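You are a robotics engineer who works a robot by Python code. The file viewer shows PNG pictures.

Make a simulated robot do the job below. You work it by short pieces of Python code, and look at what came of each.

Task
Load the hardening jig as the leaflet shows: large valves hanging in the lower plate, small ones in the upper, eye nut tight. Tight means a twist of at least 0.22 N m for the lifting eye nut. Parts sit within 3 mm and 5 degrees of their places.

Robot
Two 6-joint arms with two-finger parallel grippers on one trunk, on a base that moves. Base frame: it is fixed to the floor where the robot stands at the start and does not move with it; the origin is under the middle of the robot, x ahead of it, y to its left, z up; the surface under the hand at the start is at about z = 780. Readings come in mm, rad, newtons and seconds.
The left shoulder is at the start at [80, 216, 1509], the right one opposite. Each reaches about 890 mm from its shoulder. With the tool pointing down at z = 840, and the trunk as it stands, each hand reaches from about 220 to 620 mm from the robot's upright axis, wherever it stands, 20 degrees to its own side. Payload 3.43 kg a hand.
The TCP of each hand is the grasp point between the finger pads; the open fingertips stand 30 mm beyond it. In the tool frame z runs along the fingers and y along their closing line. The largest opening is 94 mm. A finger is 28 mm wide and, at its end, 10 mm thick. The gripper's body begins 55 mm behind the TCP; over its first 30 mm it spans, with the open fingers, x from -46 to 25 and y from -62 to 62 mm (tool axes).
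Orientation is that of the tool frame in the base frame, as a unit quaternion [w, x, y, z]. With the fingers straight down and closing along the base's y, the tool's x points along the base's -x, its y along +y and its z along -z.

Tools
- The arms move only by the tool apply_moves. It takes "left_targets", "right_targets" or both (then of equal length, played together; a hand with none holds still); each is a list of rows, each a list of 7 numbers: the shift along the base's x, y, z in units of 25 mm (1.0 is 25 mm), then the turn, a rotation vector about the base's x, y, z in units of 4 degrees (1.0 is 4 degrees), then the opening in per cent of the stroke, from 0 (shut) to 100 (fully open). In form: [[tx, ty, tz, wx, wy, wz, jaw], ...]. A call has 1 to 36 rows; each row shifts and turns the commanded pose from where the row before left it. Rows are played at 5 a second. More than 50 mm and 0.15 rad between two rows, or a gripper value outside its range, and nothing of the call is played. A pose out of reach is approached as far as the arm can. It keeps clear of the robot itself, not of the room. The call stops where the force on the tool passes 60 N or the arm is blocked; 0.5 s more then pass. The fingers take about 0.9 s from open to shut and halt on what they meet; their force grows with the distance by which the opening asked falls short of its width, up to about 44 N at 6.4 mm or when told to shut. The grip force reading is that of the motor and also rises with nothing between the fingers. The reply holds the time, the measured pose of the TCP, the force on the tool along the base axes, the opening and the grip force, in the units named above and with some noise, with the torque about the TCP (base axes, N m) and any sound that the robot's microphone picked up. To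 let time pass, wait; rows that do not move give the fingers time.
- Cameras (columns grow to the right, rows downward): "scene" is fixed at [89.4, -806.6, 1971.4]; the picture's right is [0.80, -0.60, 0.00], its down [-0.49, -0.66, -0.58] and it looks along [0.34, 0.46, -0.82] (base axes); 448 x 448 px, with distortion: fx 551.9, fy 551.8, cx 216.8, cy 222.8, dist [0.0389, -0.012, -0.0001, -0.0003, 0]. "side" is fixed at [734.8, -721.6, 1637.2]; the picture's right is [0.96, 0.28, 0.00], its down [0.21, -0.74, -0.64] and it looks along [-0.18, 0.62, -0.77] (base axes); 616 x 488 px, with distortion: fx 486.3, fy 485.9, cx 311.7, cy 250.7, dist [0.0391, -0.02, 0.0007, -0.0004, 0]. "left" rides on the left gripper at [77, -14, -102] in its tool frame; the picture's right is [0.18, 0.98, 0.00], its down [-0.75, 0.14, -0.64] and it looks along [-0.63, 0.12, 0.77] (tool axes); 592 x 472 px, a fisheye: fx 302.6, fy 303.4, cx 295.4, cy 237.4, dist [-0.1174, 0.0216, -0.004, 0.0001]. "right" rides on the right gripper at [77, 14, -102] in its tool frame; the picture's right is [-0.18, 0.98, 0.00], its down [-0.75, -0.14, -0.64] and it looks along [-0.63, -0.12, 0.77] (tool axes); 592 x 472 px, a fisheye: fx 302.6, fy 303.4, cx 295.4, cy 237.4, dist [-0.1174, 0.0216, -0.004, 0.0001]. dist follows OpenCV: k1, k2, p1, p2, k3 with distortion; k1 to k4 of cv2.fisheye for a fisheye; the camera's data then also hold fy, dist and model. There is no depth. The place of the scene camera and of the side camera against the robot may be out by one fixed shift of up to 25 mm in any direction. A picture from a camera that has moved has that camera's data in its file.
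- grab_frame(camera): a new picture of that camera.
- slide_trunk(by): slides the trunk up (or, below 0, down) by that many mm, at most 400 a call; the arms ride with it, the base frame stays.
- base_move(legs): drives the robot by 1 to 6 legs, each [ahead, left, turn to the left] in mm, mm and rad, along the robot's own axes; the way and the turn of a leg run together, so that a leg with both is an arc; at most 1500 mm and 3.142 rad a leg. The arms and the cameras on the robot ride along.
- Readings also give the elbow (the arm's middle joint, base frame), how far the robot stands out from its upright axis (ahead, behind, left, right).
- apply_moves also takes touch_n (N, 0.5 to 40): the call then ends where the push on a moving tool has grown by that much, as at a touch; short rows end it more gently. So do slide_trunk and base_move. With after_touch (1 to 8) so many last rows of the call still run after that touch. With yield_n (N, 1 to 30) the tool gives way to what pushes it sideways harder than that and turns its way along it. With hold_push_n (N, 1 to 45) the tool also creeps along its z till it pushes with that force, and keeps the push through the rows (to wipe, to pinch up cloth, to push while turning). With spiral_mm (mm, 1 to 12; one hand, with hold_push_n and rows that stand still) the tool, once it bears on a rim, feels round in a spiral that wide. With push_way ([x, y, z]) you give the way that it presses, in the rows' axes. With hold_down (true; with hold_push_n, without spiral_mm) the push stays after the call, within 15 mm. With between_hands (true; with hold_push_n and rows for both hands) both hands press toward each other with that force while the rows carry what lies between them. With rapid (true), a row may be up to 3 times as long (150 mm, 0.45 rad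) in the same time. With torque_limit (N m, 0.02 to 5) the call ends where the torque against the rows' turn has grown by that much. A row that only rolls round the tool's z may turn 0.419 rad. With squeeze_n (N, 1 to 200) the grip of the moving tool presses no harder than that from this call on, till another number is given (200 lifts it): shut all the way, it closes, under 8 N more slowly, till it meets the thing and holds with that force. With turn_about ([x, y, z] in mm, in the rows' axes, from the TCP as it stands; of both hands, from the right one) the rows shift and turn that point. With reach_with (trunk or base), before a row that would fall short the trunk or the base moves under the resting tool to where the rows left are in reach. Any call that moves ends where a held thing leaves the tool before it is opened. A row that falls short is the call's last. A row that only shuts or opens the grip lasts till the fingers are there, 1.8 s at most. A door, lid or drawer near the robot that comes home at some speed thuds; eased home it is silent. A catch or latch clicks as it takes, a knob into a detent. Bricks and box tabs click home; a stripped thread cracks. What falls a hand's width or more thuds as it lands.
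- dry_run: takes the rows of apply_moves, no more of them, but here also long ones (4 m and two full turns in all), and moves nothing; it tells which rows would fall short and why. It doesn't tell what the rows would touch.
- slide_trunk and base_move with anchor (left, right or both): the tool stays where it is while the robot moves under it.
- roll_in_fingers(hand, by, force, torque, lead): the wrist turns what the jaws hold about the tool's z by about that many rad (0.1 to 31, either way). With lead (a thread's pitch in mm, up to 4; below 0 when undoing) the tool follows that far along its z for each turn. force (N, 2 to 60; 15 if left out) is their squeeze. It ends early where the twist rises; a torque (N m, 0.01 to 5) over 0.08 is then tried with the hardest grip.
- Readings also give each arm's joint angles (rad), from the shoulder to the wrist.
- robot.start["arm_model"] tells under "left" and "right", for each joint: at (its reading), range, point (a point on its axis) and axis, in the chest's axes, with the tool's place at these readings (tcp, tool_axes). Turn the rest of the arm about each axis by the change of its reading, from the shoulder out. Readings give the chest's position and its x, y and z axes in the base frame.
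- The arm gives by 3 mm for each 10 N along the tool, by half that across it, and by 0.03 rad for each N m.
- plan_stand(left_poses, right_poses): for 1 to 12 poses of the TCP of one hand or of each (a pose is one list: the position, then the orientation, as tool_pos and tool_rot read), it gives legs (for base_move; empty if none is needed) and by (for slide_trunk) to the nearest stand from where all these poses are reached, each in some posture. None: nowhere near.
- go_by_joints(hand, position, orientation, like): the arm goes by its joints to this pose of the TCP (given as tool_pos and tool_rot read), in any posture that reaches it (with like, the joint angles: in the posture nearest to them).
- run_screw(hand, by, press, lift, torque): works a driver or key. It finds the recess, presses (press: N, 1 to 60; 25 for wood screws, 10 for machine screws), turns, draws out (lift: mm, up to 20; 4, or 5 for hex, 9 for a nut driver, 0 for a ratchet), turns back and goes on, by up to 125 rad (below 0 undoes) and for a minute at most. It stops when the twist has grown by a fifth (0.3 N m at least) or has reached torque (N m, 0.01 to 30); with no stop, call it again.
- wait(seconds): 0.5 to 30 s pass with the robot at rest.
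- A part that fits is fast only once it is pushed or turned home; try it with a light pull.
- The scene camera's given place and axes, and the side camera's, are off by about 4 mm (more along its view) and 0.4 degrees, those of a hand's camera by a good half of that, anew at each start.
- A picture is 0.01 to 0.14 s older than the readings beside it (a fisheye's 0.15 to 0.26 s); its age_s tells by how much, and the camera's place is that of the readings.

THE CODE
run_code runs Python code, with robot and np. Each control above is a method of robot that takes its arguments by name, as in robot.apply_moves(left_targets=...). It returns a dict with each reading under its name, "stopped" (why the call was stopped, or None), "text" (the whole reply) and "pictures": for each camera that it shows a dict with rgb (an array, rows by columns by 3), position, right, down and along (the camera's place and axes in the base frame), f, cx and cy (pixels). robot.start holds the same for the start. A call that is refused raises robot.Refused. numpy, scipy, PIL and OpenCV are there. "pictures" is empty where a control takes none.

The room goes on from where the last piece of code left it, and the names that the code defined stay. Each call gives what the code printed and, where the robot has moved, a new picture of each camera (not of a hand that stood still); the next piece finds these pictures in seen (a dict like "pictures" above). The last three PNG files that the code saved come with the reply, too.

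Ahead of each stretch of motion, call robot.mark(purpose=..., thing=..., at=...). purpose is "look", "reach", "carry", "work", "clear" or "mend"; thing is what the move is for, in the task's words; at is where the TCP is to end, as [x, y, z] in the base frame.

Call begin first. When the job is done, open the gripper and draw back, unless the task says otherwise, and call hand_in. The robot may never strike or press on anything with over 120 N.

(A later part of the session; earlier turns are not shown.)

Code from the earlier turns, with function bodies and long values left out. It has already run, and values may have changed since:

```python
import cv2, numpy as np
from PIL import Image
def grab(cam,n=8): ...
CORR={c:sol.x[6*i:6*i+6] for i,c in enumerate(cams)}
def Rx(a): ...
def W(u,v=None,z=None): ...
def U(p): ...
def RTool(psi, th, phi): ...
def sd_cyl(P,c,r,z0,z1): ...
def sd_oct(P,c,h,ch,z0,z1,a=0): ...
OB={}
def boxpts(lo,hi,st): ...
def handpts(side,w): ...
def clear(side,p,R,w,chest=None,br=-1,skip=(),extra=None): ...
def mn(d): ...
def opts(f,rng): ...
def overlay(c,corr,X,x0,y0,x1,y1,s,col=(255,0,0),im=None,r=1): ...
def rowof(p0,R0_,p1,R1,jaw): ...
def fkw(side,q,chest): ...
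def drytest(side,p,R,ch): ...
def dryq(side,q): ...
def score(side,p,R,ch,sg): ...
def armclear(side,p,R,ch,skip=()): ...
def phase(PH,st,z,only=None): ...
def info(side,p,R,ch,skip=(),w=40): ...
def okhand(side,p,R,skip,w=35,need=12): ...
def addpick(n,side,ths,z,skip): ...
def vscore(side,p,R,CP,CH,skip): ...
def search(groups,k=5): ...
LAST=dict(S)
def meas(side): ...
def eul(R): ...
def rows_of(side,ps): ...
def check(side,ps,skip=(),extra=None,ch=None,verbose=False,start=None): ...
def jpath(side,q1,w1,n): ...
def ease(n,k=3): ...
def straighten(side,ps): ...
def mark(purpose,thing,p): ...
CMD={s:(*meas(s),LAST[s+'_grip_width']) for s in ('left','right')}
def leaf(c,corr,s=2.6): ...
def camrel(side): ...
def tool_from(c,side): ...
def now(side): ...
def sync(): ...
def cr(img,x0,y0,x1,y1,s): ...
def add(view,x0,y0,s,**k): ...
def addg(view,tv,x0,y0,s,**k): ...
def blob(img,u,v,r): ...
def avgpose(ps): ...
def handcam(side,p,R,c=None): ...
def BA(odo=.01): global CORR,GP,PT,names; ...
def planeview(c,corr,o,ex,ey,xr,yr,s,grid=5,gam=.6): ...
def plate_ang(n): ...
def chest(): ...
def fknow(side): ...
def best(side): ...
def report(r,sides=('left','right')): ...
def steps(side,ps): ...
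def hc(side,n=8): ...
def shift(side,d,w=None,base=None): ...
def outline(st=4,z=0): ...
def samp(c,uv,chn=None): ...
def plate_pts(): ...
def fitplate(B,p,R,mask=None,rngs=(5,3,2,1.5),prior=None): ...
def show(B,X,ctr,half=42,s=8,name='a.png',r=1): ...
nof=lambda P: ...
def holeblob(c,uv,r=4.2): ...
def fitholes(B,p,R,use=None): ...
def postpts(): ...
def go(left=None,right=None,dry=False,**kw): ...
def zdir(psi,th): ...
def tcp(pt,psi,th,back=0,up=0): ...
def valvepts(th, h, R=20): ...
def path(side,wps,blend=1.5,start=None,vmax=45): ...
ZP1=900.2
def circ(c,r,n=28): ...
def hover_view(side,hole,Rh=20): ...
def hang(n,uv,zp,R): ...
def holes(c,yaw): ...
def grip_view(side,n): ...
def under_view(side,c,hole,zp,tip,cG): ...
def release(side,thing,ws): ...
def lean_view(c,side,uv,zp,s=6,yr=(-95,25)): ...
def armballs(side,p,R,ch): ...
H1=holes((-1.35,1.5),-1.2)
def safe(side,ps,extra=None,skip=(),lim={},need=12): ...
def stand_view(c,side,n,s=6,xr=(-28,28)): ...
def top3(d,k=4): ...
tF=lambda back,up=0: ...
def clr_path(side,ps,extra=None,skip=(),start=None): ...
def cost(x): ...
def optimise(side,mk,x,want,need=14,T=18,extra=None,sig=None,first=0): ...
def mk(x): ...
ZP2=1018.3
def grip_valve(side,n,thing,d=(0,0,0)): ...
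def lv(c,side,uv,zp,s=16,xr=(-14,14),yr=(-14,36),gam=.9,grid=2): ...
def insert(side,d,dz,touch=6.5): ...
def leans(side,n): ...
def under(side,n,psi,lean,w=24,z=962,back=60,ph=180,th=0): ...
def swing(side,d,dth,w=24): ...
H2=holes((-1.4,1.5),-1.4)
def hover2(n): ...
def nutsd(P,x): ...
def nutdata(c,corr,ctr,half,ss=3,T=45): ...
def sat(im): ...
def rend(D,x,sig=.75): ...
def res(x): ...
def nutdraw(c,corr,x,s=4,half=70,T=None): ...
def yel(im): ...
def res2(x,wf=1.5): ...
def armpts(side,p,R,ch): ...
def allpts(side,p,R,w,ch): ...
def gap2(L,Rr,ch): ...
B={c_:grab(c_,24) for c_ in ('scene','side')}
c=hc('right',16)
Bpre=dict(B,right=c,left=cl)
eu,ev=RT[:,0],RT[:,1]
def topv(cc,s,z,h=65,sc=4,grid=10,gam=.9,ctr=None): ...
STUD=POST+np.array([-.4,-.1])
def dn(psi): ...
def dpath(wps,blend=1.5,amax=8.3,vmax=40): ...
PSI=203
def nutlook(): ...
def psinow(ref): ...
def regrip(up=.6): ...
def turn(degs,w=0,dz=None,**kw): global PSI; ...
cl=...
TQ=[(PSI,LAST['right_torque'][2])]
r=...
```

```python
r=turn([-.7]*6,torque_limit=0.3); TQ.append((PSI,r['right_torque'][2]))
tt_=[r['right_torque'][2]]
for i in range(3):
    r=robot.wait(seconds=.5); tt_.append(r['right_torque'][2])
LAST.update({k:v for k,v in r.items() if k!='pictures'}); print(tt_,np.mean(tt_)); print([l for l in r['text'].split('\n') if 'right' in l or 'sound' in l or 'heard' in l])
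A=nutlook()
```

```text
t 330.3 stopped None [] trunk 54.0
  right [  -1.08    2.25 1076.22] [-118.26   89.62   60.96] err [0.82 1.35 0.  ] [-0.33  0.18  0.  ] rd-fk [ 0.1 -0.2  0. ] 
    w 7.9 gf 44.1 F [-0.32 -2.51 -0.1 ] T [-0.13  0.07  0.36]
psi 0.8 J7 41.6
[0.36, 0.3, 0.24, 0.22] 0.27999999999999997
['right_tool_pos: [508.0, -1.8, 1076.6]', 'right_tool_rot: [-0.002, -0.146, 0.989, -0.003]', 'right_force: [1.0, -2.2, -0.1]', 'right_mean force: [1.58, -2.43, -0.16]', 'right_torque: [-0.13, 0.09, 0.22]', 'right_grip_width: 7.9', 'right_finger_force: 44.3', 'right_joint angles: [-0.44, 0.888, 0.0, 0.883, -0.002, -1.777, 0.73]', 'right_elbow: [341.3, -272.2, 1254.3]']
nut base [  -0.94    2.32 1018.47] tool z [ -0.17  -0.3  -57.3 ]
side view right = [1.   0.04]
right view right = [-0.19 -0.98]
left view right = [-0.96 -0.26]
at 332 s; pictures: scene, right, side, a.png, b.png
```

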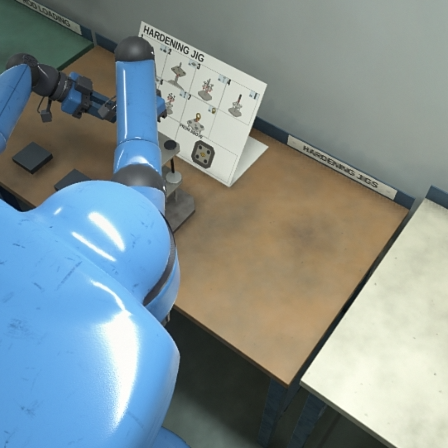

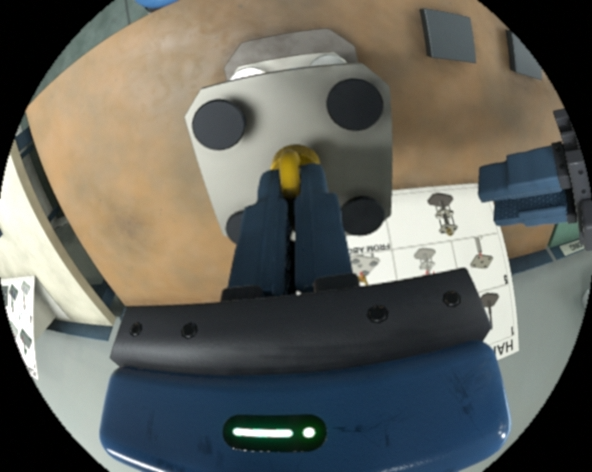

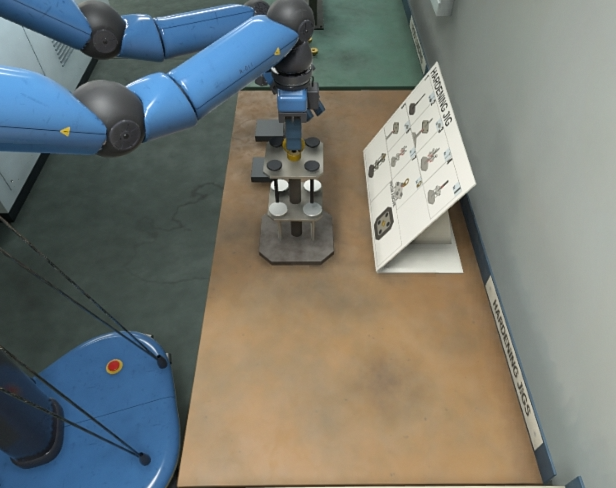

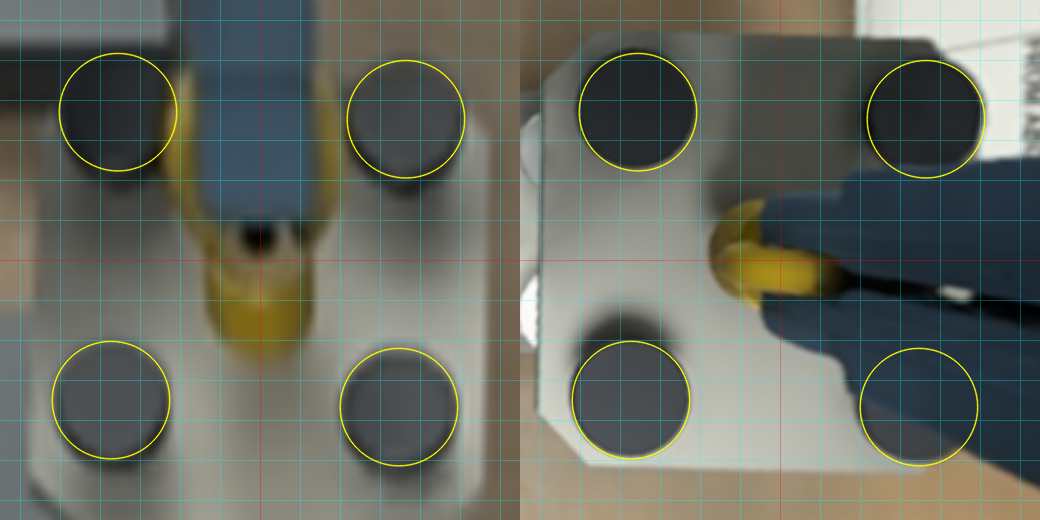

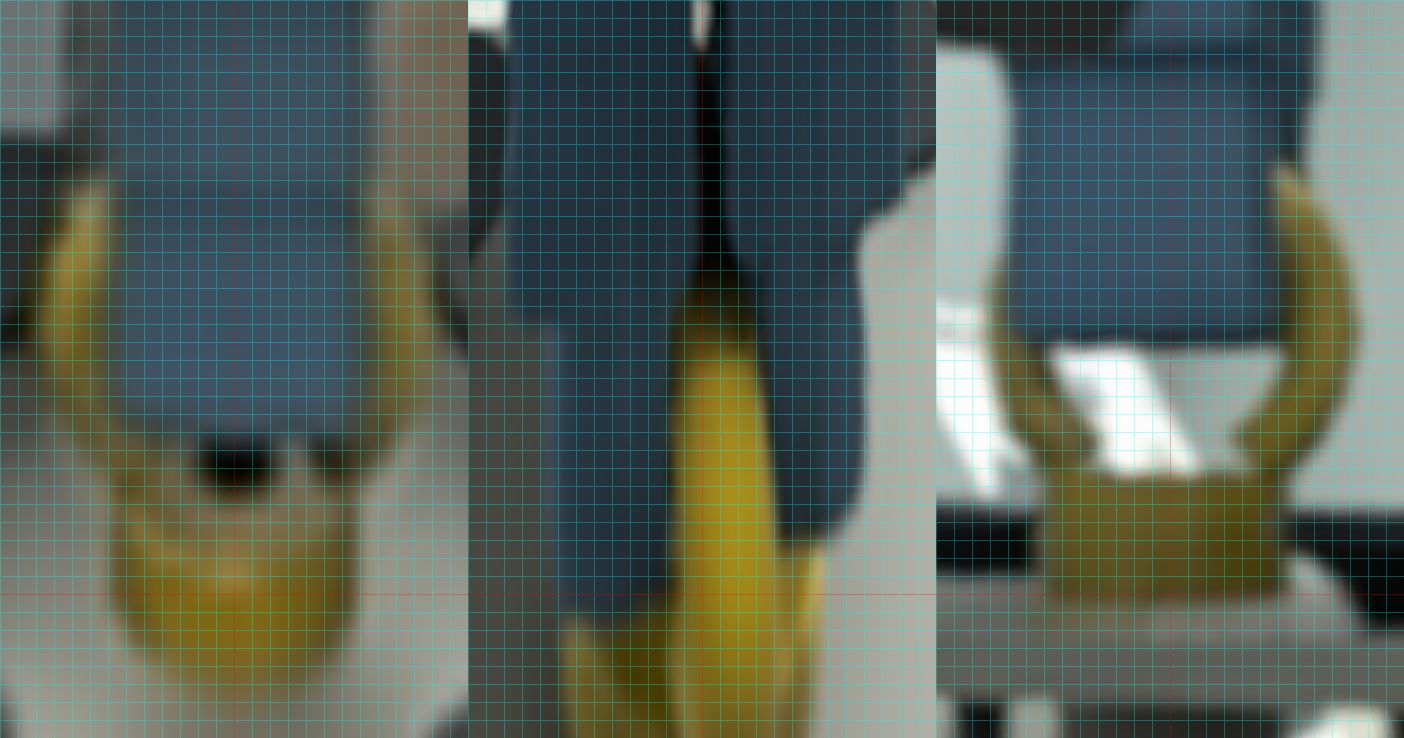

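```python
p=best('right')[0]; CMD['right']=(p,dn(PSI),0); p0=U(p)
ps=[(p,dn(PSI),42)]+path('right',[(2.5,p0+[0,0,38],[PSI,89.9,180],None),(6,[-150,-70,1135],[12,72,180],None)],blend=1.5,start=(p,RTool(PSI,89.95,180),42))
NUTF=np.r_[STUD,PSI,13.7,14,29,17.3,4.2,ZP2]; OB['nut']=lambda P:nutsd(P,NUTF)
check('right',ps,verbose=True); ch=chest(); print([round(gap2(CMD['left'],q,ch)) for q in ps])
safe('right',ps,lim={'nut':10,'post':5})
mark('clear','eye nut',ps[-1][0]); r=go(right=ps)
B={c_:grab(c_,24) for c_ in ('scene','side')}; c=hc('right',16); cl=hc('left',16); A=dict(B,right=c,left=cl)
Image.fromarray(np.hstack([topv(A[s],s,1028) for s in ('scene','side','right')])).save('a.png')
Image.fromarray(np.vstack([np.hstack([lean_view(A[s],s,H2[n],ZP2,s=4,yr=(-100,20)) for n in ('FL','NL','NR','FR')]) for s in ('left','right')])).save('b.png')
Image.fromarray(np.hstack([cr(X['side']['rgb'],245,125,345,275,6) for X in (Bpre,A)])).save('c.png')
```

```text
0 [  -1.    2. 1077.] [  1.  90. 180.] 42 [ -25.   51.   51.   -0. -102.   42.]
1 [  -1.    2. 1082.] [  1.  90. 180.] 42 [ -25.   51.   52.   -0. -103.   42.]
2 [  -1.    2. 1096.] [  1.  90. 180.] 42 [ -25.   51.   54.   -0. -105.   42.]
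3 [  -3.    1. 1110.] [  1.  90. 180.] 42 [ -25.   51.   57.   -0. -107.   41.]
4 [ -19.   -7. 1117.] [  2.  88. 180.] 42 [ -26.   47.   66.   -2. -111.   41.]
5 [ -44.  -19. 1121.] [  4.  85. 180.] 42 [ -28.   41.   78.   -4. -115.   39.]
6 [ -69.  -31. 1124.] [  6.  82. 180.] 42 [ -29.   36.   88.   -6. -117.   38.]
7 [ -94.  -43. 1127.] [  8.  79. 180.] 42 [ -31.   31.   97.   -8. -119.   36.]
8 [-119.  -55. 1131.] [ 10.  76. 180.] 42 [ -33.   27.  105.  -11. -120.   34.]
9 [-141.  -66. 1134.] [ 11.  73. 180.] 42 [ -35.   23.  112.  -13. -121.   33.]
10 [-150.  -70. 1135.] [ 12.  72. 180.] 42 [ -36.   21.  114.  -14. -121.   33.]
right 11 rows; min [ -36.   21.   51.  -14. -121.   33.] max [ -25.   51.  114.   -0. -102.   42.] step [ 2.  6. 12.  2.  4.  2.] D 434 646 j2m 70
   hand [('nut', 14, 0), ('uFR', 18, 0), ('uNL', 19, 0), ('uFL', 19, 0)] arm []
[98, 99, 104, 112, 124, 135, 148, 138, 134, 133, 133]
right 11 rows; min [ -36.   21.   51.  -14. -121.   33.] max [ -25.   51.  114.   -0. -102.   42.] step [ 2.  6. 12.  2.  4.  2.] D 434 646 j2m 70
   hand [('nut', 14, 0), ('uFR', 18, 0), ('uNL', 19, 0), ('uFL', 19, 0)] arm []
   max step 27.9 mm 0.061 rad
Traceback (most recent call last):
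  File "code144", line 6, in <module>
    mark('clear','eye nut',ps[-1][0]); r=go(right=ps)
                                         ~~^^^^^^^^^^
  File "code40", line 9, in go
    if not t.startswith('every row'): raise RuntimeError(t)
                                      ^^^^^^^^^^^^^^^^^^^^^
RuntimeError: right hand would fall short: row 7, 8, 9, 10, 11 (row 7: joint 5 at its end (1 is at the shoulder); short by 20.0 mm and 0.035 rad; the last pose is in reach with the trunk moved by 50.0 mm; with reach_with the robot looks for a place from which the rows are in reach)
at 332 s; pictures: scene, side
```

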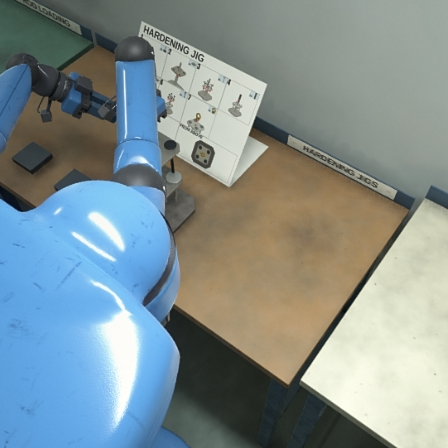

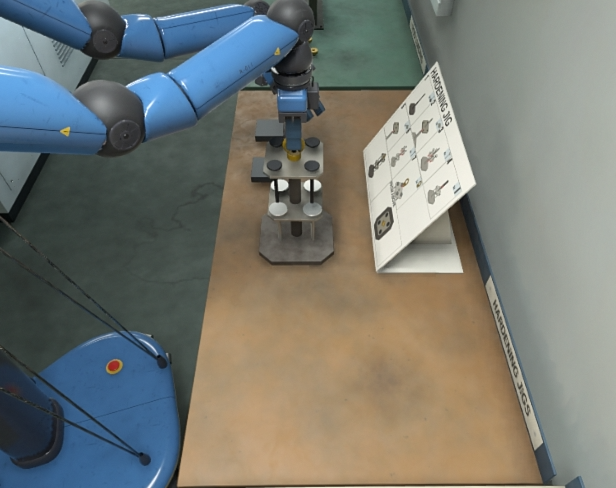

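```python
for e,th in (([-165,0,1075],78),([-165,-20,1060],76),([-160,10,1090],78),([-170,-40,1080],70)):
    ps=[(p,dn(PSI),42)]+path('right',[(2.5,p0+[-4,0,36],[PSI,89,180],None),(6,e,[PSI,th,180],None)],blend=1.5,start=(p,RTool(PSI,89.95,180),42))
    check('right',ps); print(min(round(gap2(CMD['left'],q,ch)) for q in ps), top3(clear('right',*ps[-1])))
```

```text
right 11 rows; min [ -42.   26.   51.  -11. -114.   42.] max [ -25.   51.   94.   -0. -102.   53.] step [3. 5. 8. 2. 2. 2.] D 519 646 j2m 76
   hand [('nut', 14, 0), ('uFR', 18, 0), ('uNL', 19, 0), ('uFL', 19, 0)] arm []
52 [('plate2', 90), ('uNR', 93), ('uNL', 96), ('nut', 116)]
right 11 rows; min [ -41.   22.   51.  -13. -112.   42.] max [ -25.   51.   97.   -0. -102.   52.] step [3. 5. 8. 2. 2. 2.] D 505 646 j2m 71
   hand [('nut', 14, 0), ('uFR', 18, 0), ('uNL', 19, 0), ('uFL', 19, 0)] arm []
72 [('plate2', 86), ('uNR', 91), ('uNL', 97), ('nut', 119)]
right 11 rows; min [ -42.   29.   51.  -11. -115.   42.] max [ -25.   51.   93.   -0. -102.   53.] step [3. 4. 7. 2. 2. 2.] D 524 646 j2m 78
   hand [('nut', 14, 0), ('uFR', 18, 0), ('uNL', 19, 0), ('uFL', 19, 0)] arm []
44 [('plate2', 92), ('uNR', 94), ('uNL', 95), ('nut', 118)]
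right 11 rows; min [ -42.   19.   51.  -18. -113.   42.] max [ -25.   51.  105.   -0. -102.   50.] step [ 3.  6. 10.  3.  3.  2.] D 472 646 j2m 68
   hand [('nut', 14, 0), ('uFR', 18, 0), ('uNL', 19, 0), ('uFL', 19, 0)] arm []
82 [('plate2', 95), ('uNR', 98), ('uNL', 109), ('nut', 125)]
at 332 s; pictures: none, as the robot has not moved
```

```python
ps=[(p,dn(PSI),42)]+path('right',[(2.5,p0+[-4,0,36],[PSI,89,180],None),(6.5,[-180,-35,1055],[PSI,73,180],None)],blend=1.5,start=(p,RTool(PSI,89.95,180),42))
pl=[CMD['left']]*3+path('left',[(6,U(CMD['left'][0])+[-30,50,0],None,40)],blend=1.5)
safe('right',ps,lim={'nut':10,'post':5}); safe('left',pl)
mark('clear','eye nut',ps[-1][0]); r=go(right=ps,left=pl)
B={c_:grab(c_,24) for c_ in ('scene','side')}; c=hc('right',16); cl=hc('left',16); A=dict(B,right=c,left=cl)
Image.fromarray(np.hstack([topv(A[s],s,1028) for s in ('scene','side','right')])).save('a.png')
Image.fromarray(np.vstack([np.hstack([lean_view(A[s],s,H2[n],ZP2,s=4,yr=(-100,20)) for n in ('FL','NL','NR','FR')]) for s in ('left','right')])).save('b.png')
Image.fromarray(np.hstack([cr(X['side']['rgb'],245,125,345,275,6) for X in (Bpre,A)])).save('c.png')
```

```text
right 12 rows; min [ -43.   18.   51.  -16. -112.   42.] max [ -25.   51.  102.   -0. -102.   52.] step [3. 5. 9. 2. 2. 2.] D 485 646 j2m 67
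   hand [('nut', 14, 0), ('uFR', 18, 0), ('uNL', 19, 0), ('uFL', 19, 0)] arm []
   max step 27.7 mm 0.041 rad
left 11 rows; min [ 13.  42.  45.  52. -83. -88.] max [ 18.  42.  46.  52. -79. -84.] step [1. 0. 0. 0. 1. 1.] D 655 657 j2m 72
   hand [] arm []
   max step 9.1 mm 0.000 rad
t 335.1 stopped None [] trunk 54.0
  left [  -2.68  214.51 1030.95] [ -47.86   38.18 -179.84] err [-0.05 -0.51  0.47] [0.22 0.03 0.04] rd-fk [ 1.1 -0.5  0. ] 
    w 39.3 gf 0.0 F [-0.07 -0.6   0.1 ] T [-0.03 -0.02 -0.02]
  right [-181.76  -34.45 1054.11] [   0.15   73.21 -179.93] err [-1.76  0.55 -0.89] [ 0.02  0.21 -0.7 ] rd-fk [ 0.3 -0.5 -0.4] 
    w 41.8 gf 0.2 F [ 0.19 -0.06 -0.7 ] T [ 0.03 -0.01 -0.01]
view right = [-0.89 -0.45]
view right = [-0.97 -0.23]
view right = [-0.98 -0.18]
view right = [-0.93 -0.37]
view right = [ 0.18 -0.98]
view right = [ 0.23 -0.97]
view right = [-0.05 -1.  ]
view right = [-0.05 -1.  ]
at 335 s; pictures: scene, right, left, side, a.png, b.png, c.png
```

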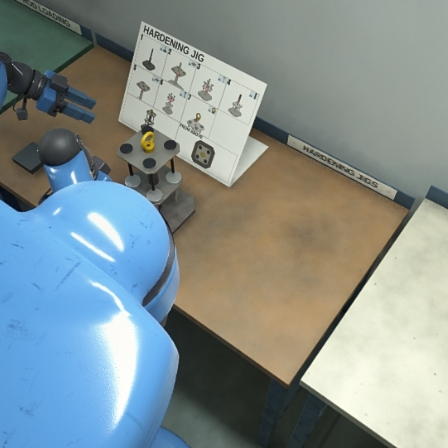

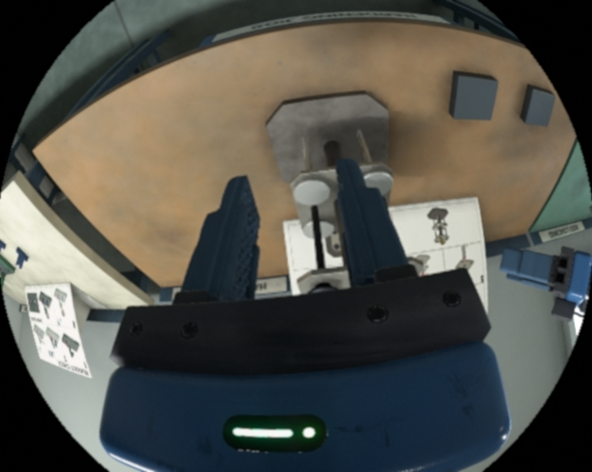

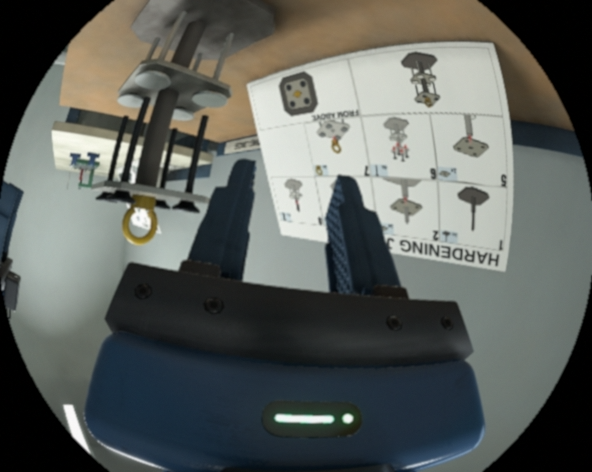

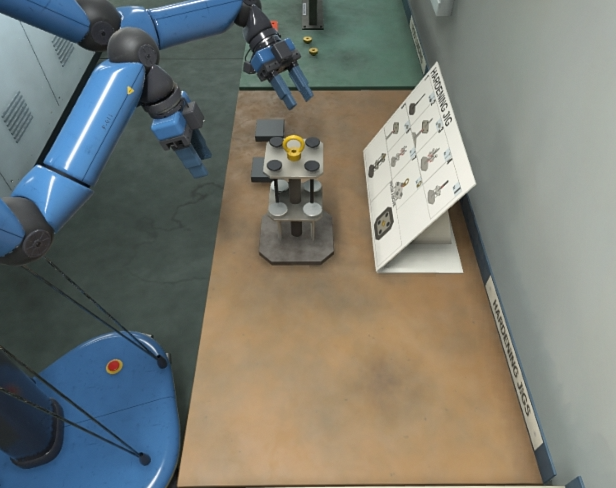

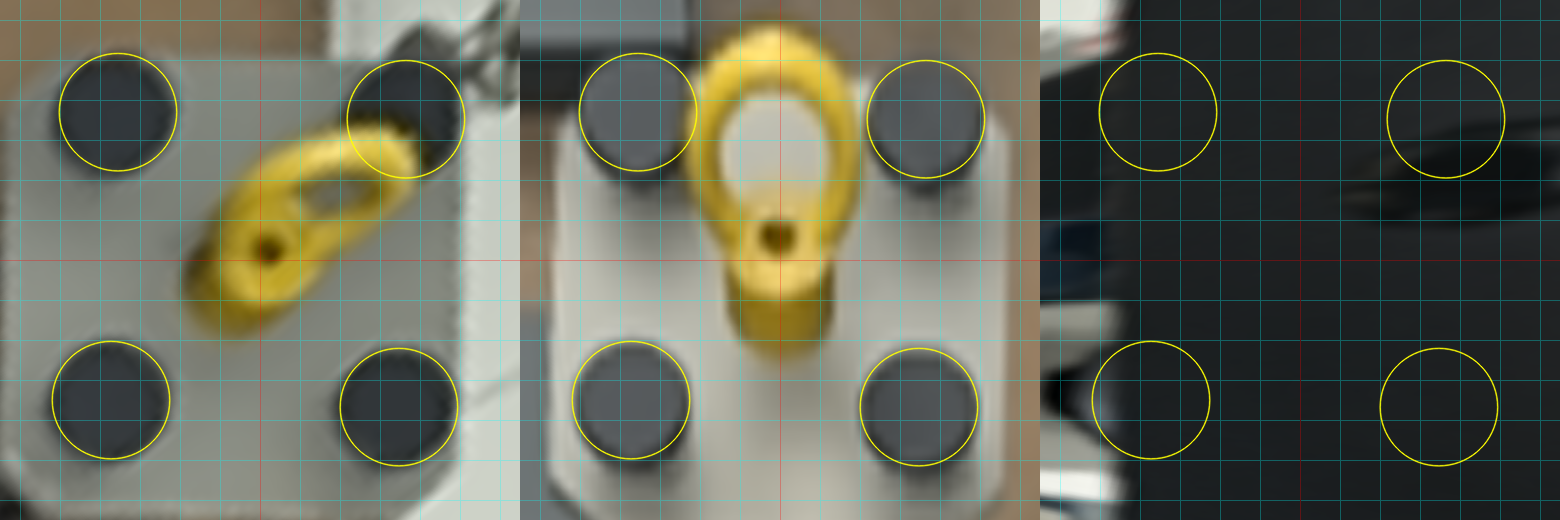

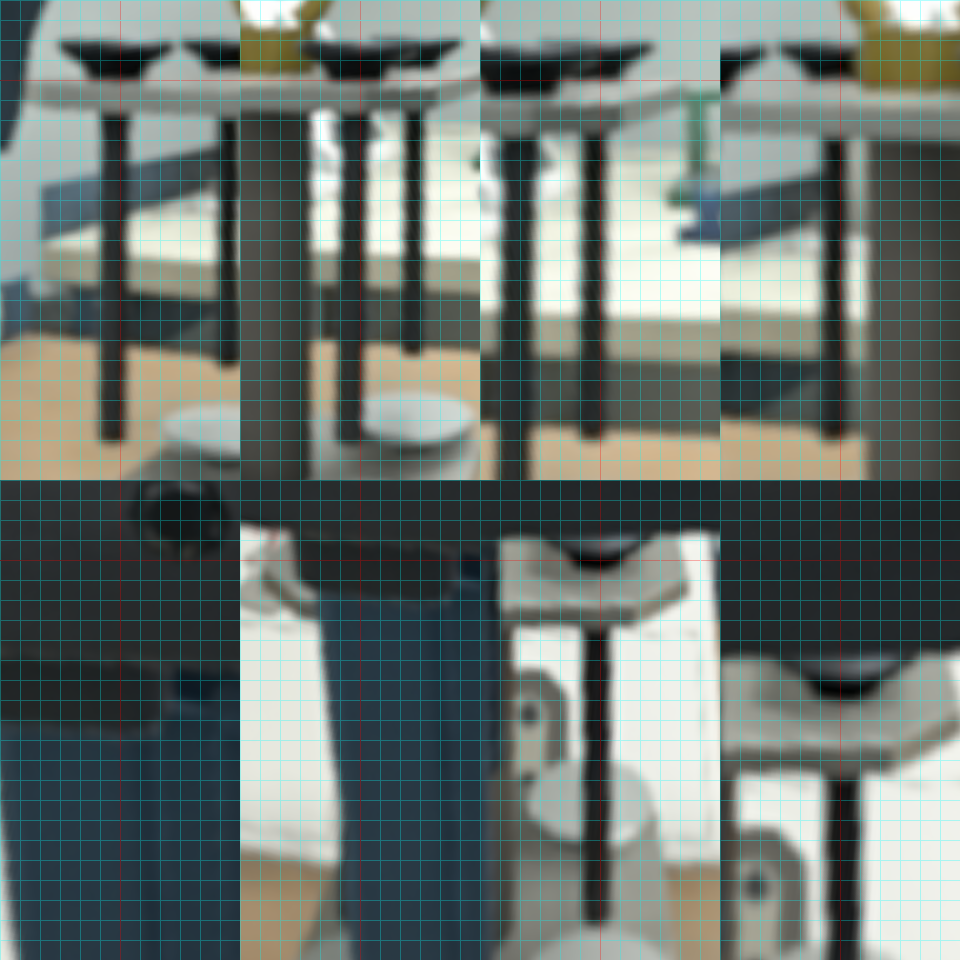

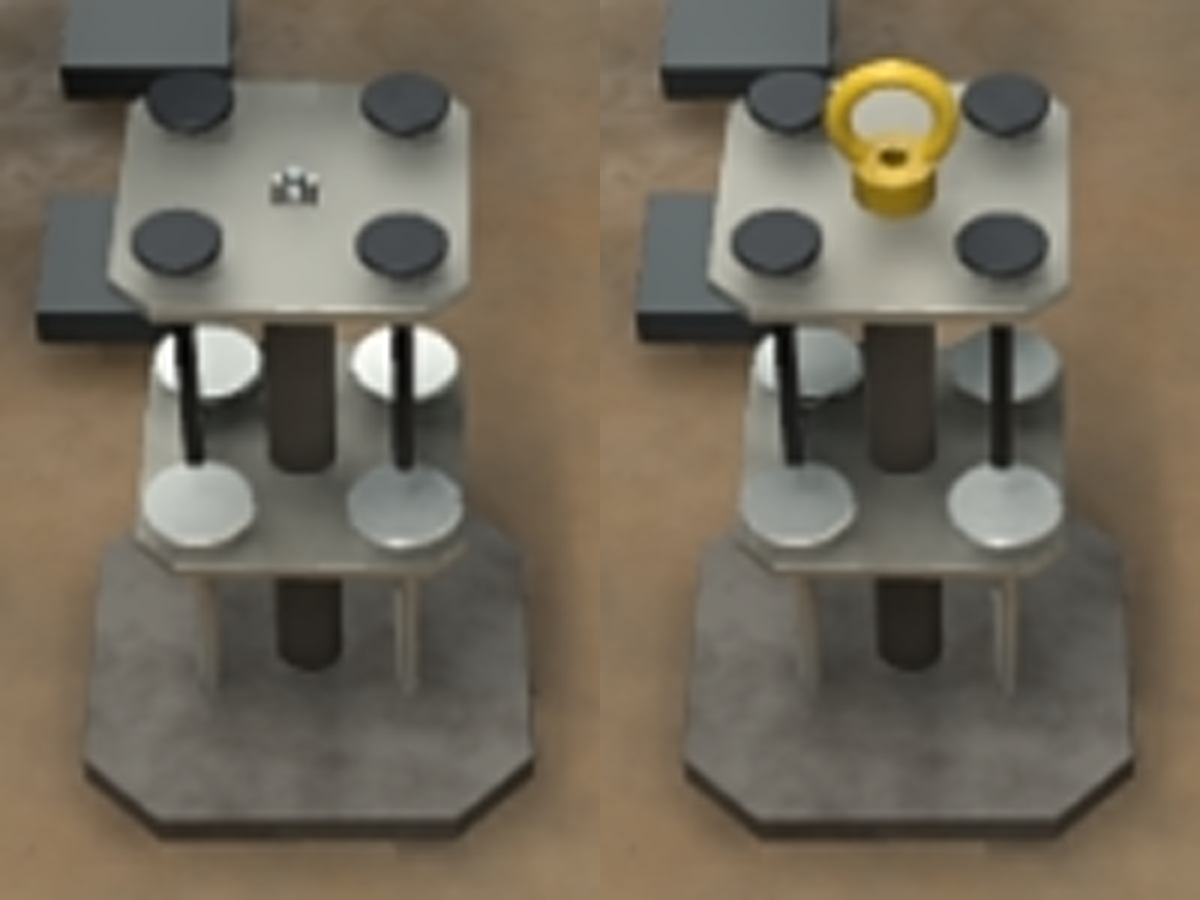

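```python
Image.fromarray(np.vstack([np.hstack([lean_view(A[s],s,H1[n],ZP1,s=4,yr=(-100,20)) for n in ('FL','NL','NR','FR')]) for s in ('left','right','side')])).save('a.png')
Image.fromarray(np.hstack([planeview(A['side'],CORR['side'],W(*STUD,z),eu,ev,(-95,95),(-95,95),2.6,gam=.8,grid=10) for z in (792,ZP1,ZP2)])).save('b.png')
Image.fromarray(cr(np.ascontiguousarray(A['left']['rgb'][::-1,::-1]),70,190,510,472,3)).save('c.png')
```

```text
view right = [-0.89 -0.45]
view right = [-0.97 -0.23]
view right = [-0.98 -0.18]
view right = [-0.93 -0.37]
view right = [ 0.18 -0.98]
view right = [ 0.23 -0.97]
view right = [-0.05 -1.  ]
view right = [-0.05 -1.  ]
view right = [ 1.   -0.01]
view right = [1.   0.08]
view right = [1.   0.09]
view right = [ 1.   -0.01]
at 335 s; pictures: a.png, b.png, c.png
```

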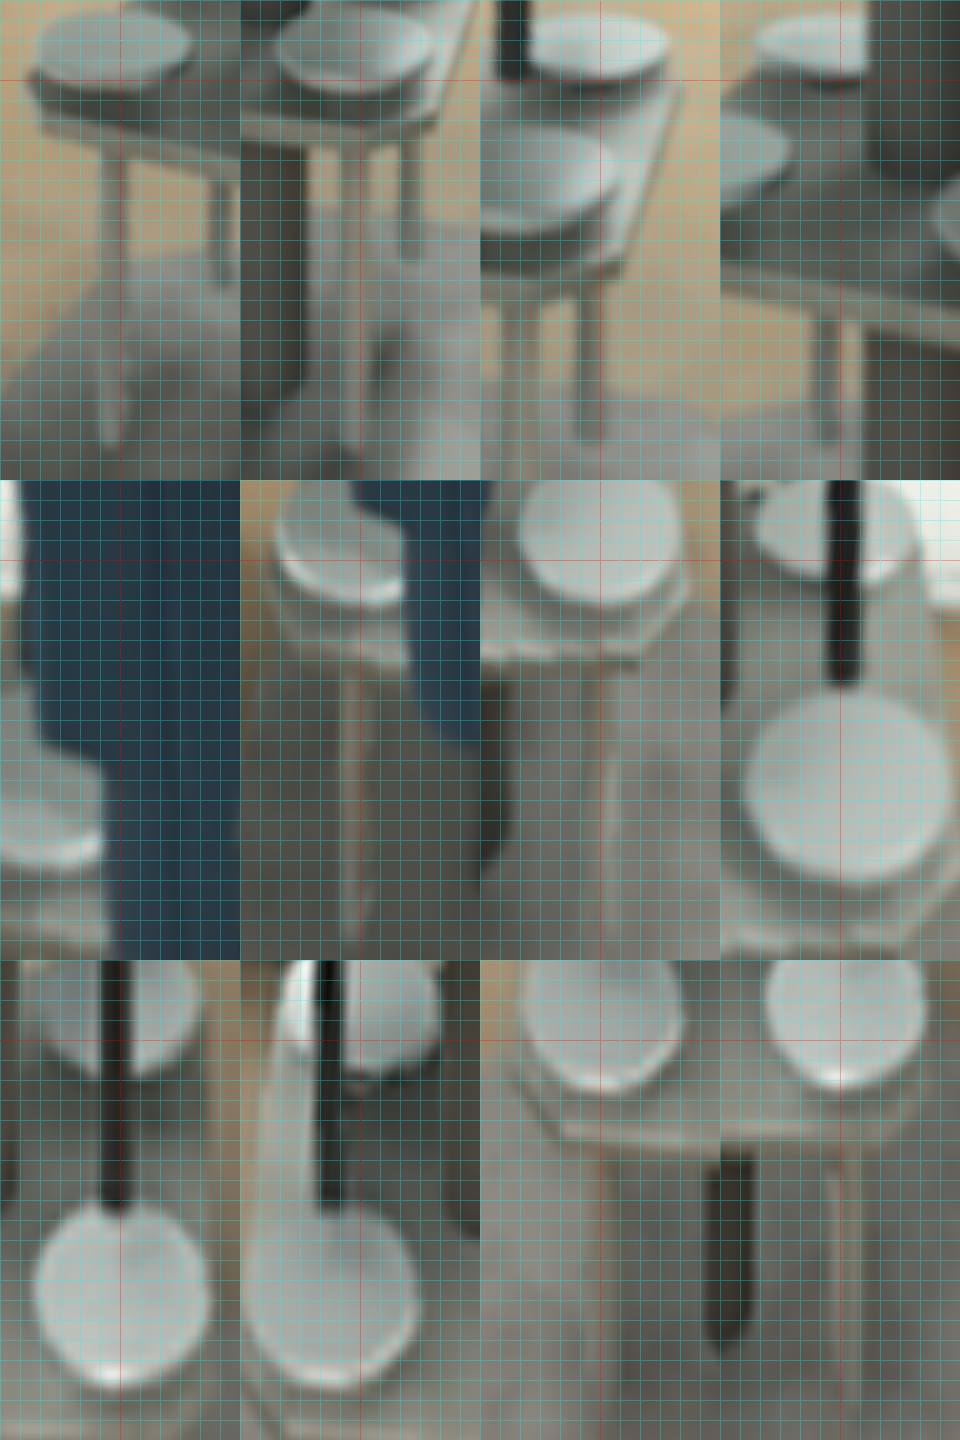

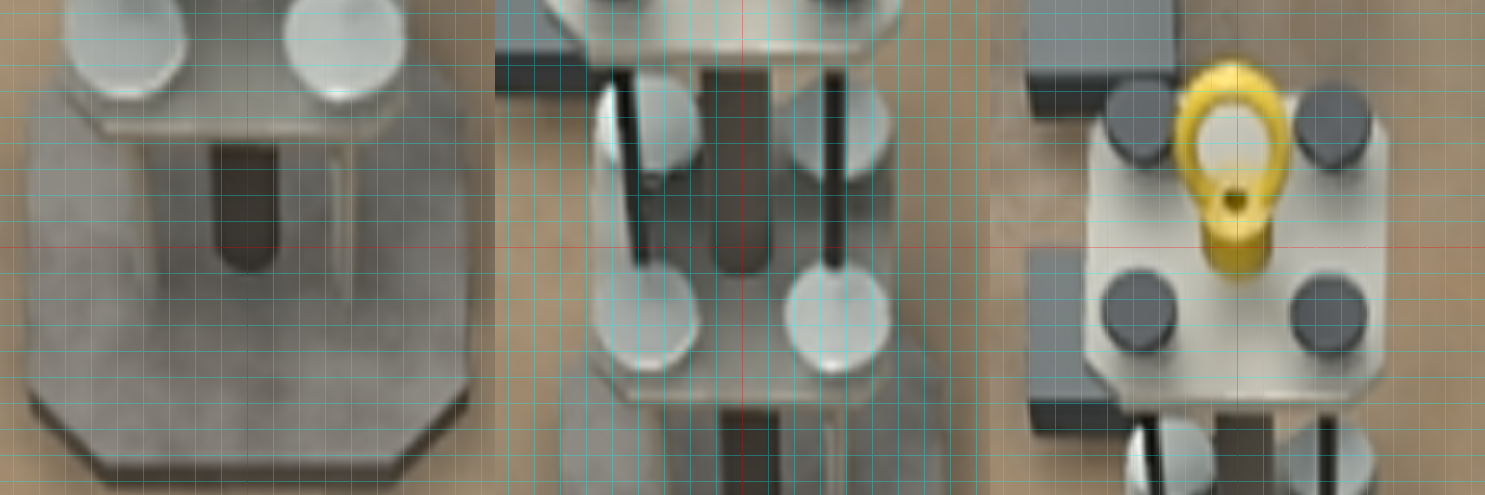

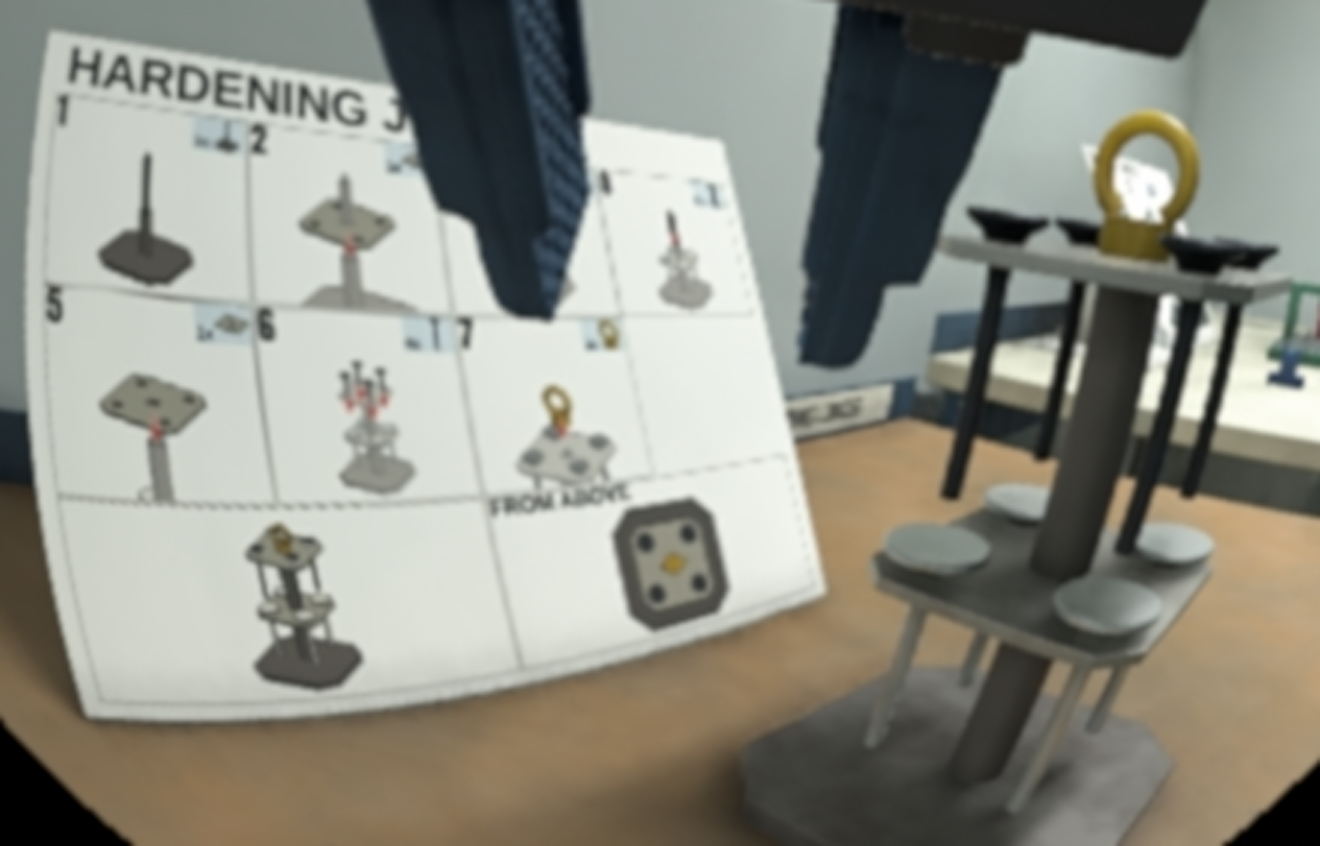

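Request:
hand_in()

```text
Handed in.
```

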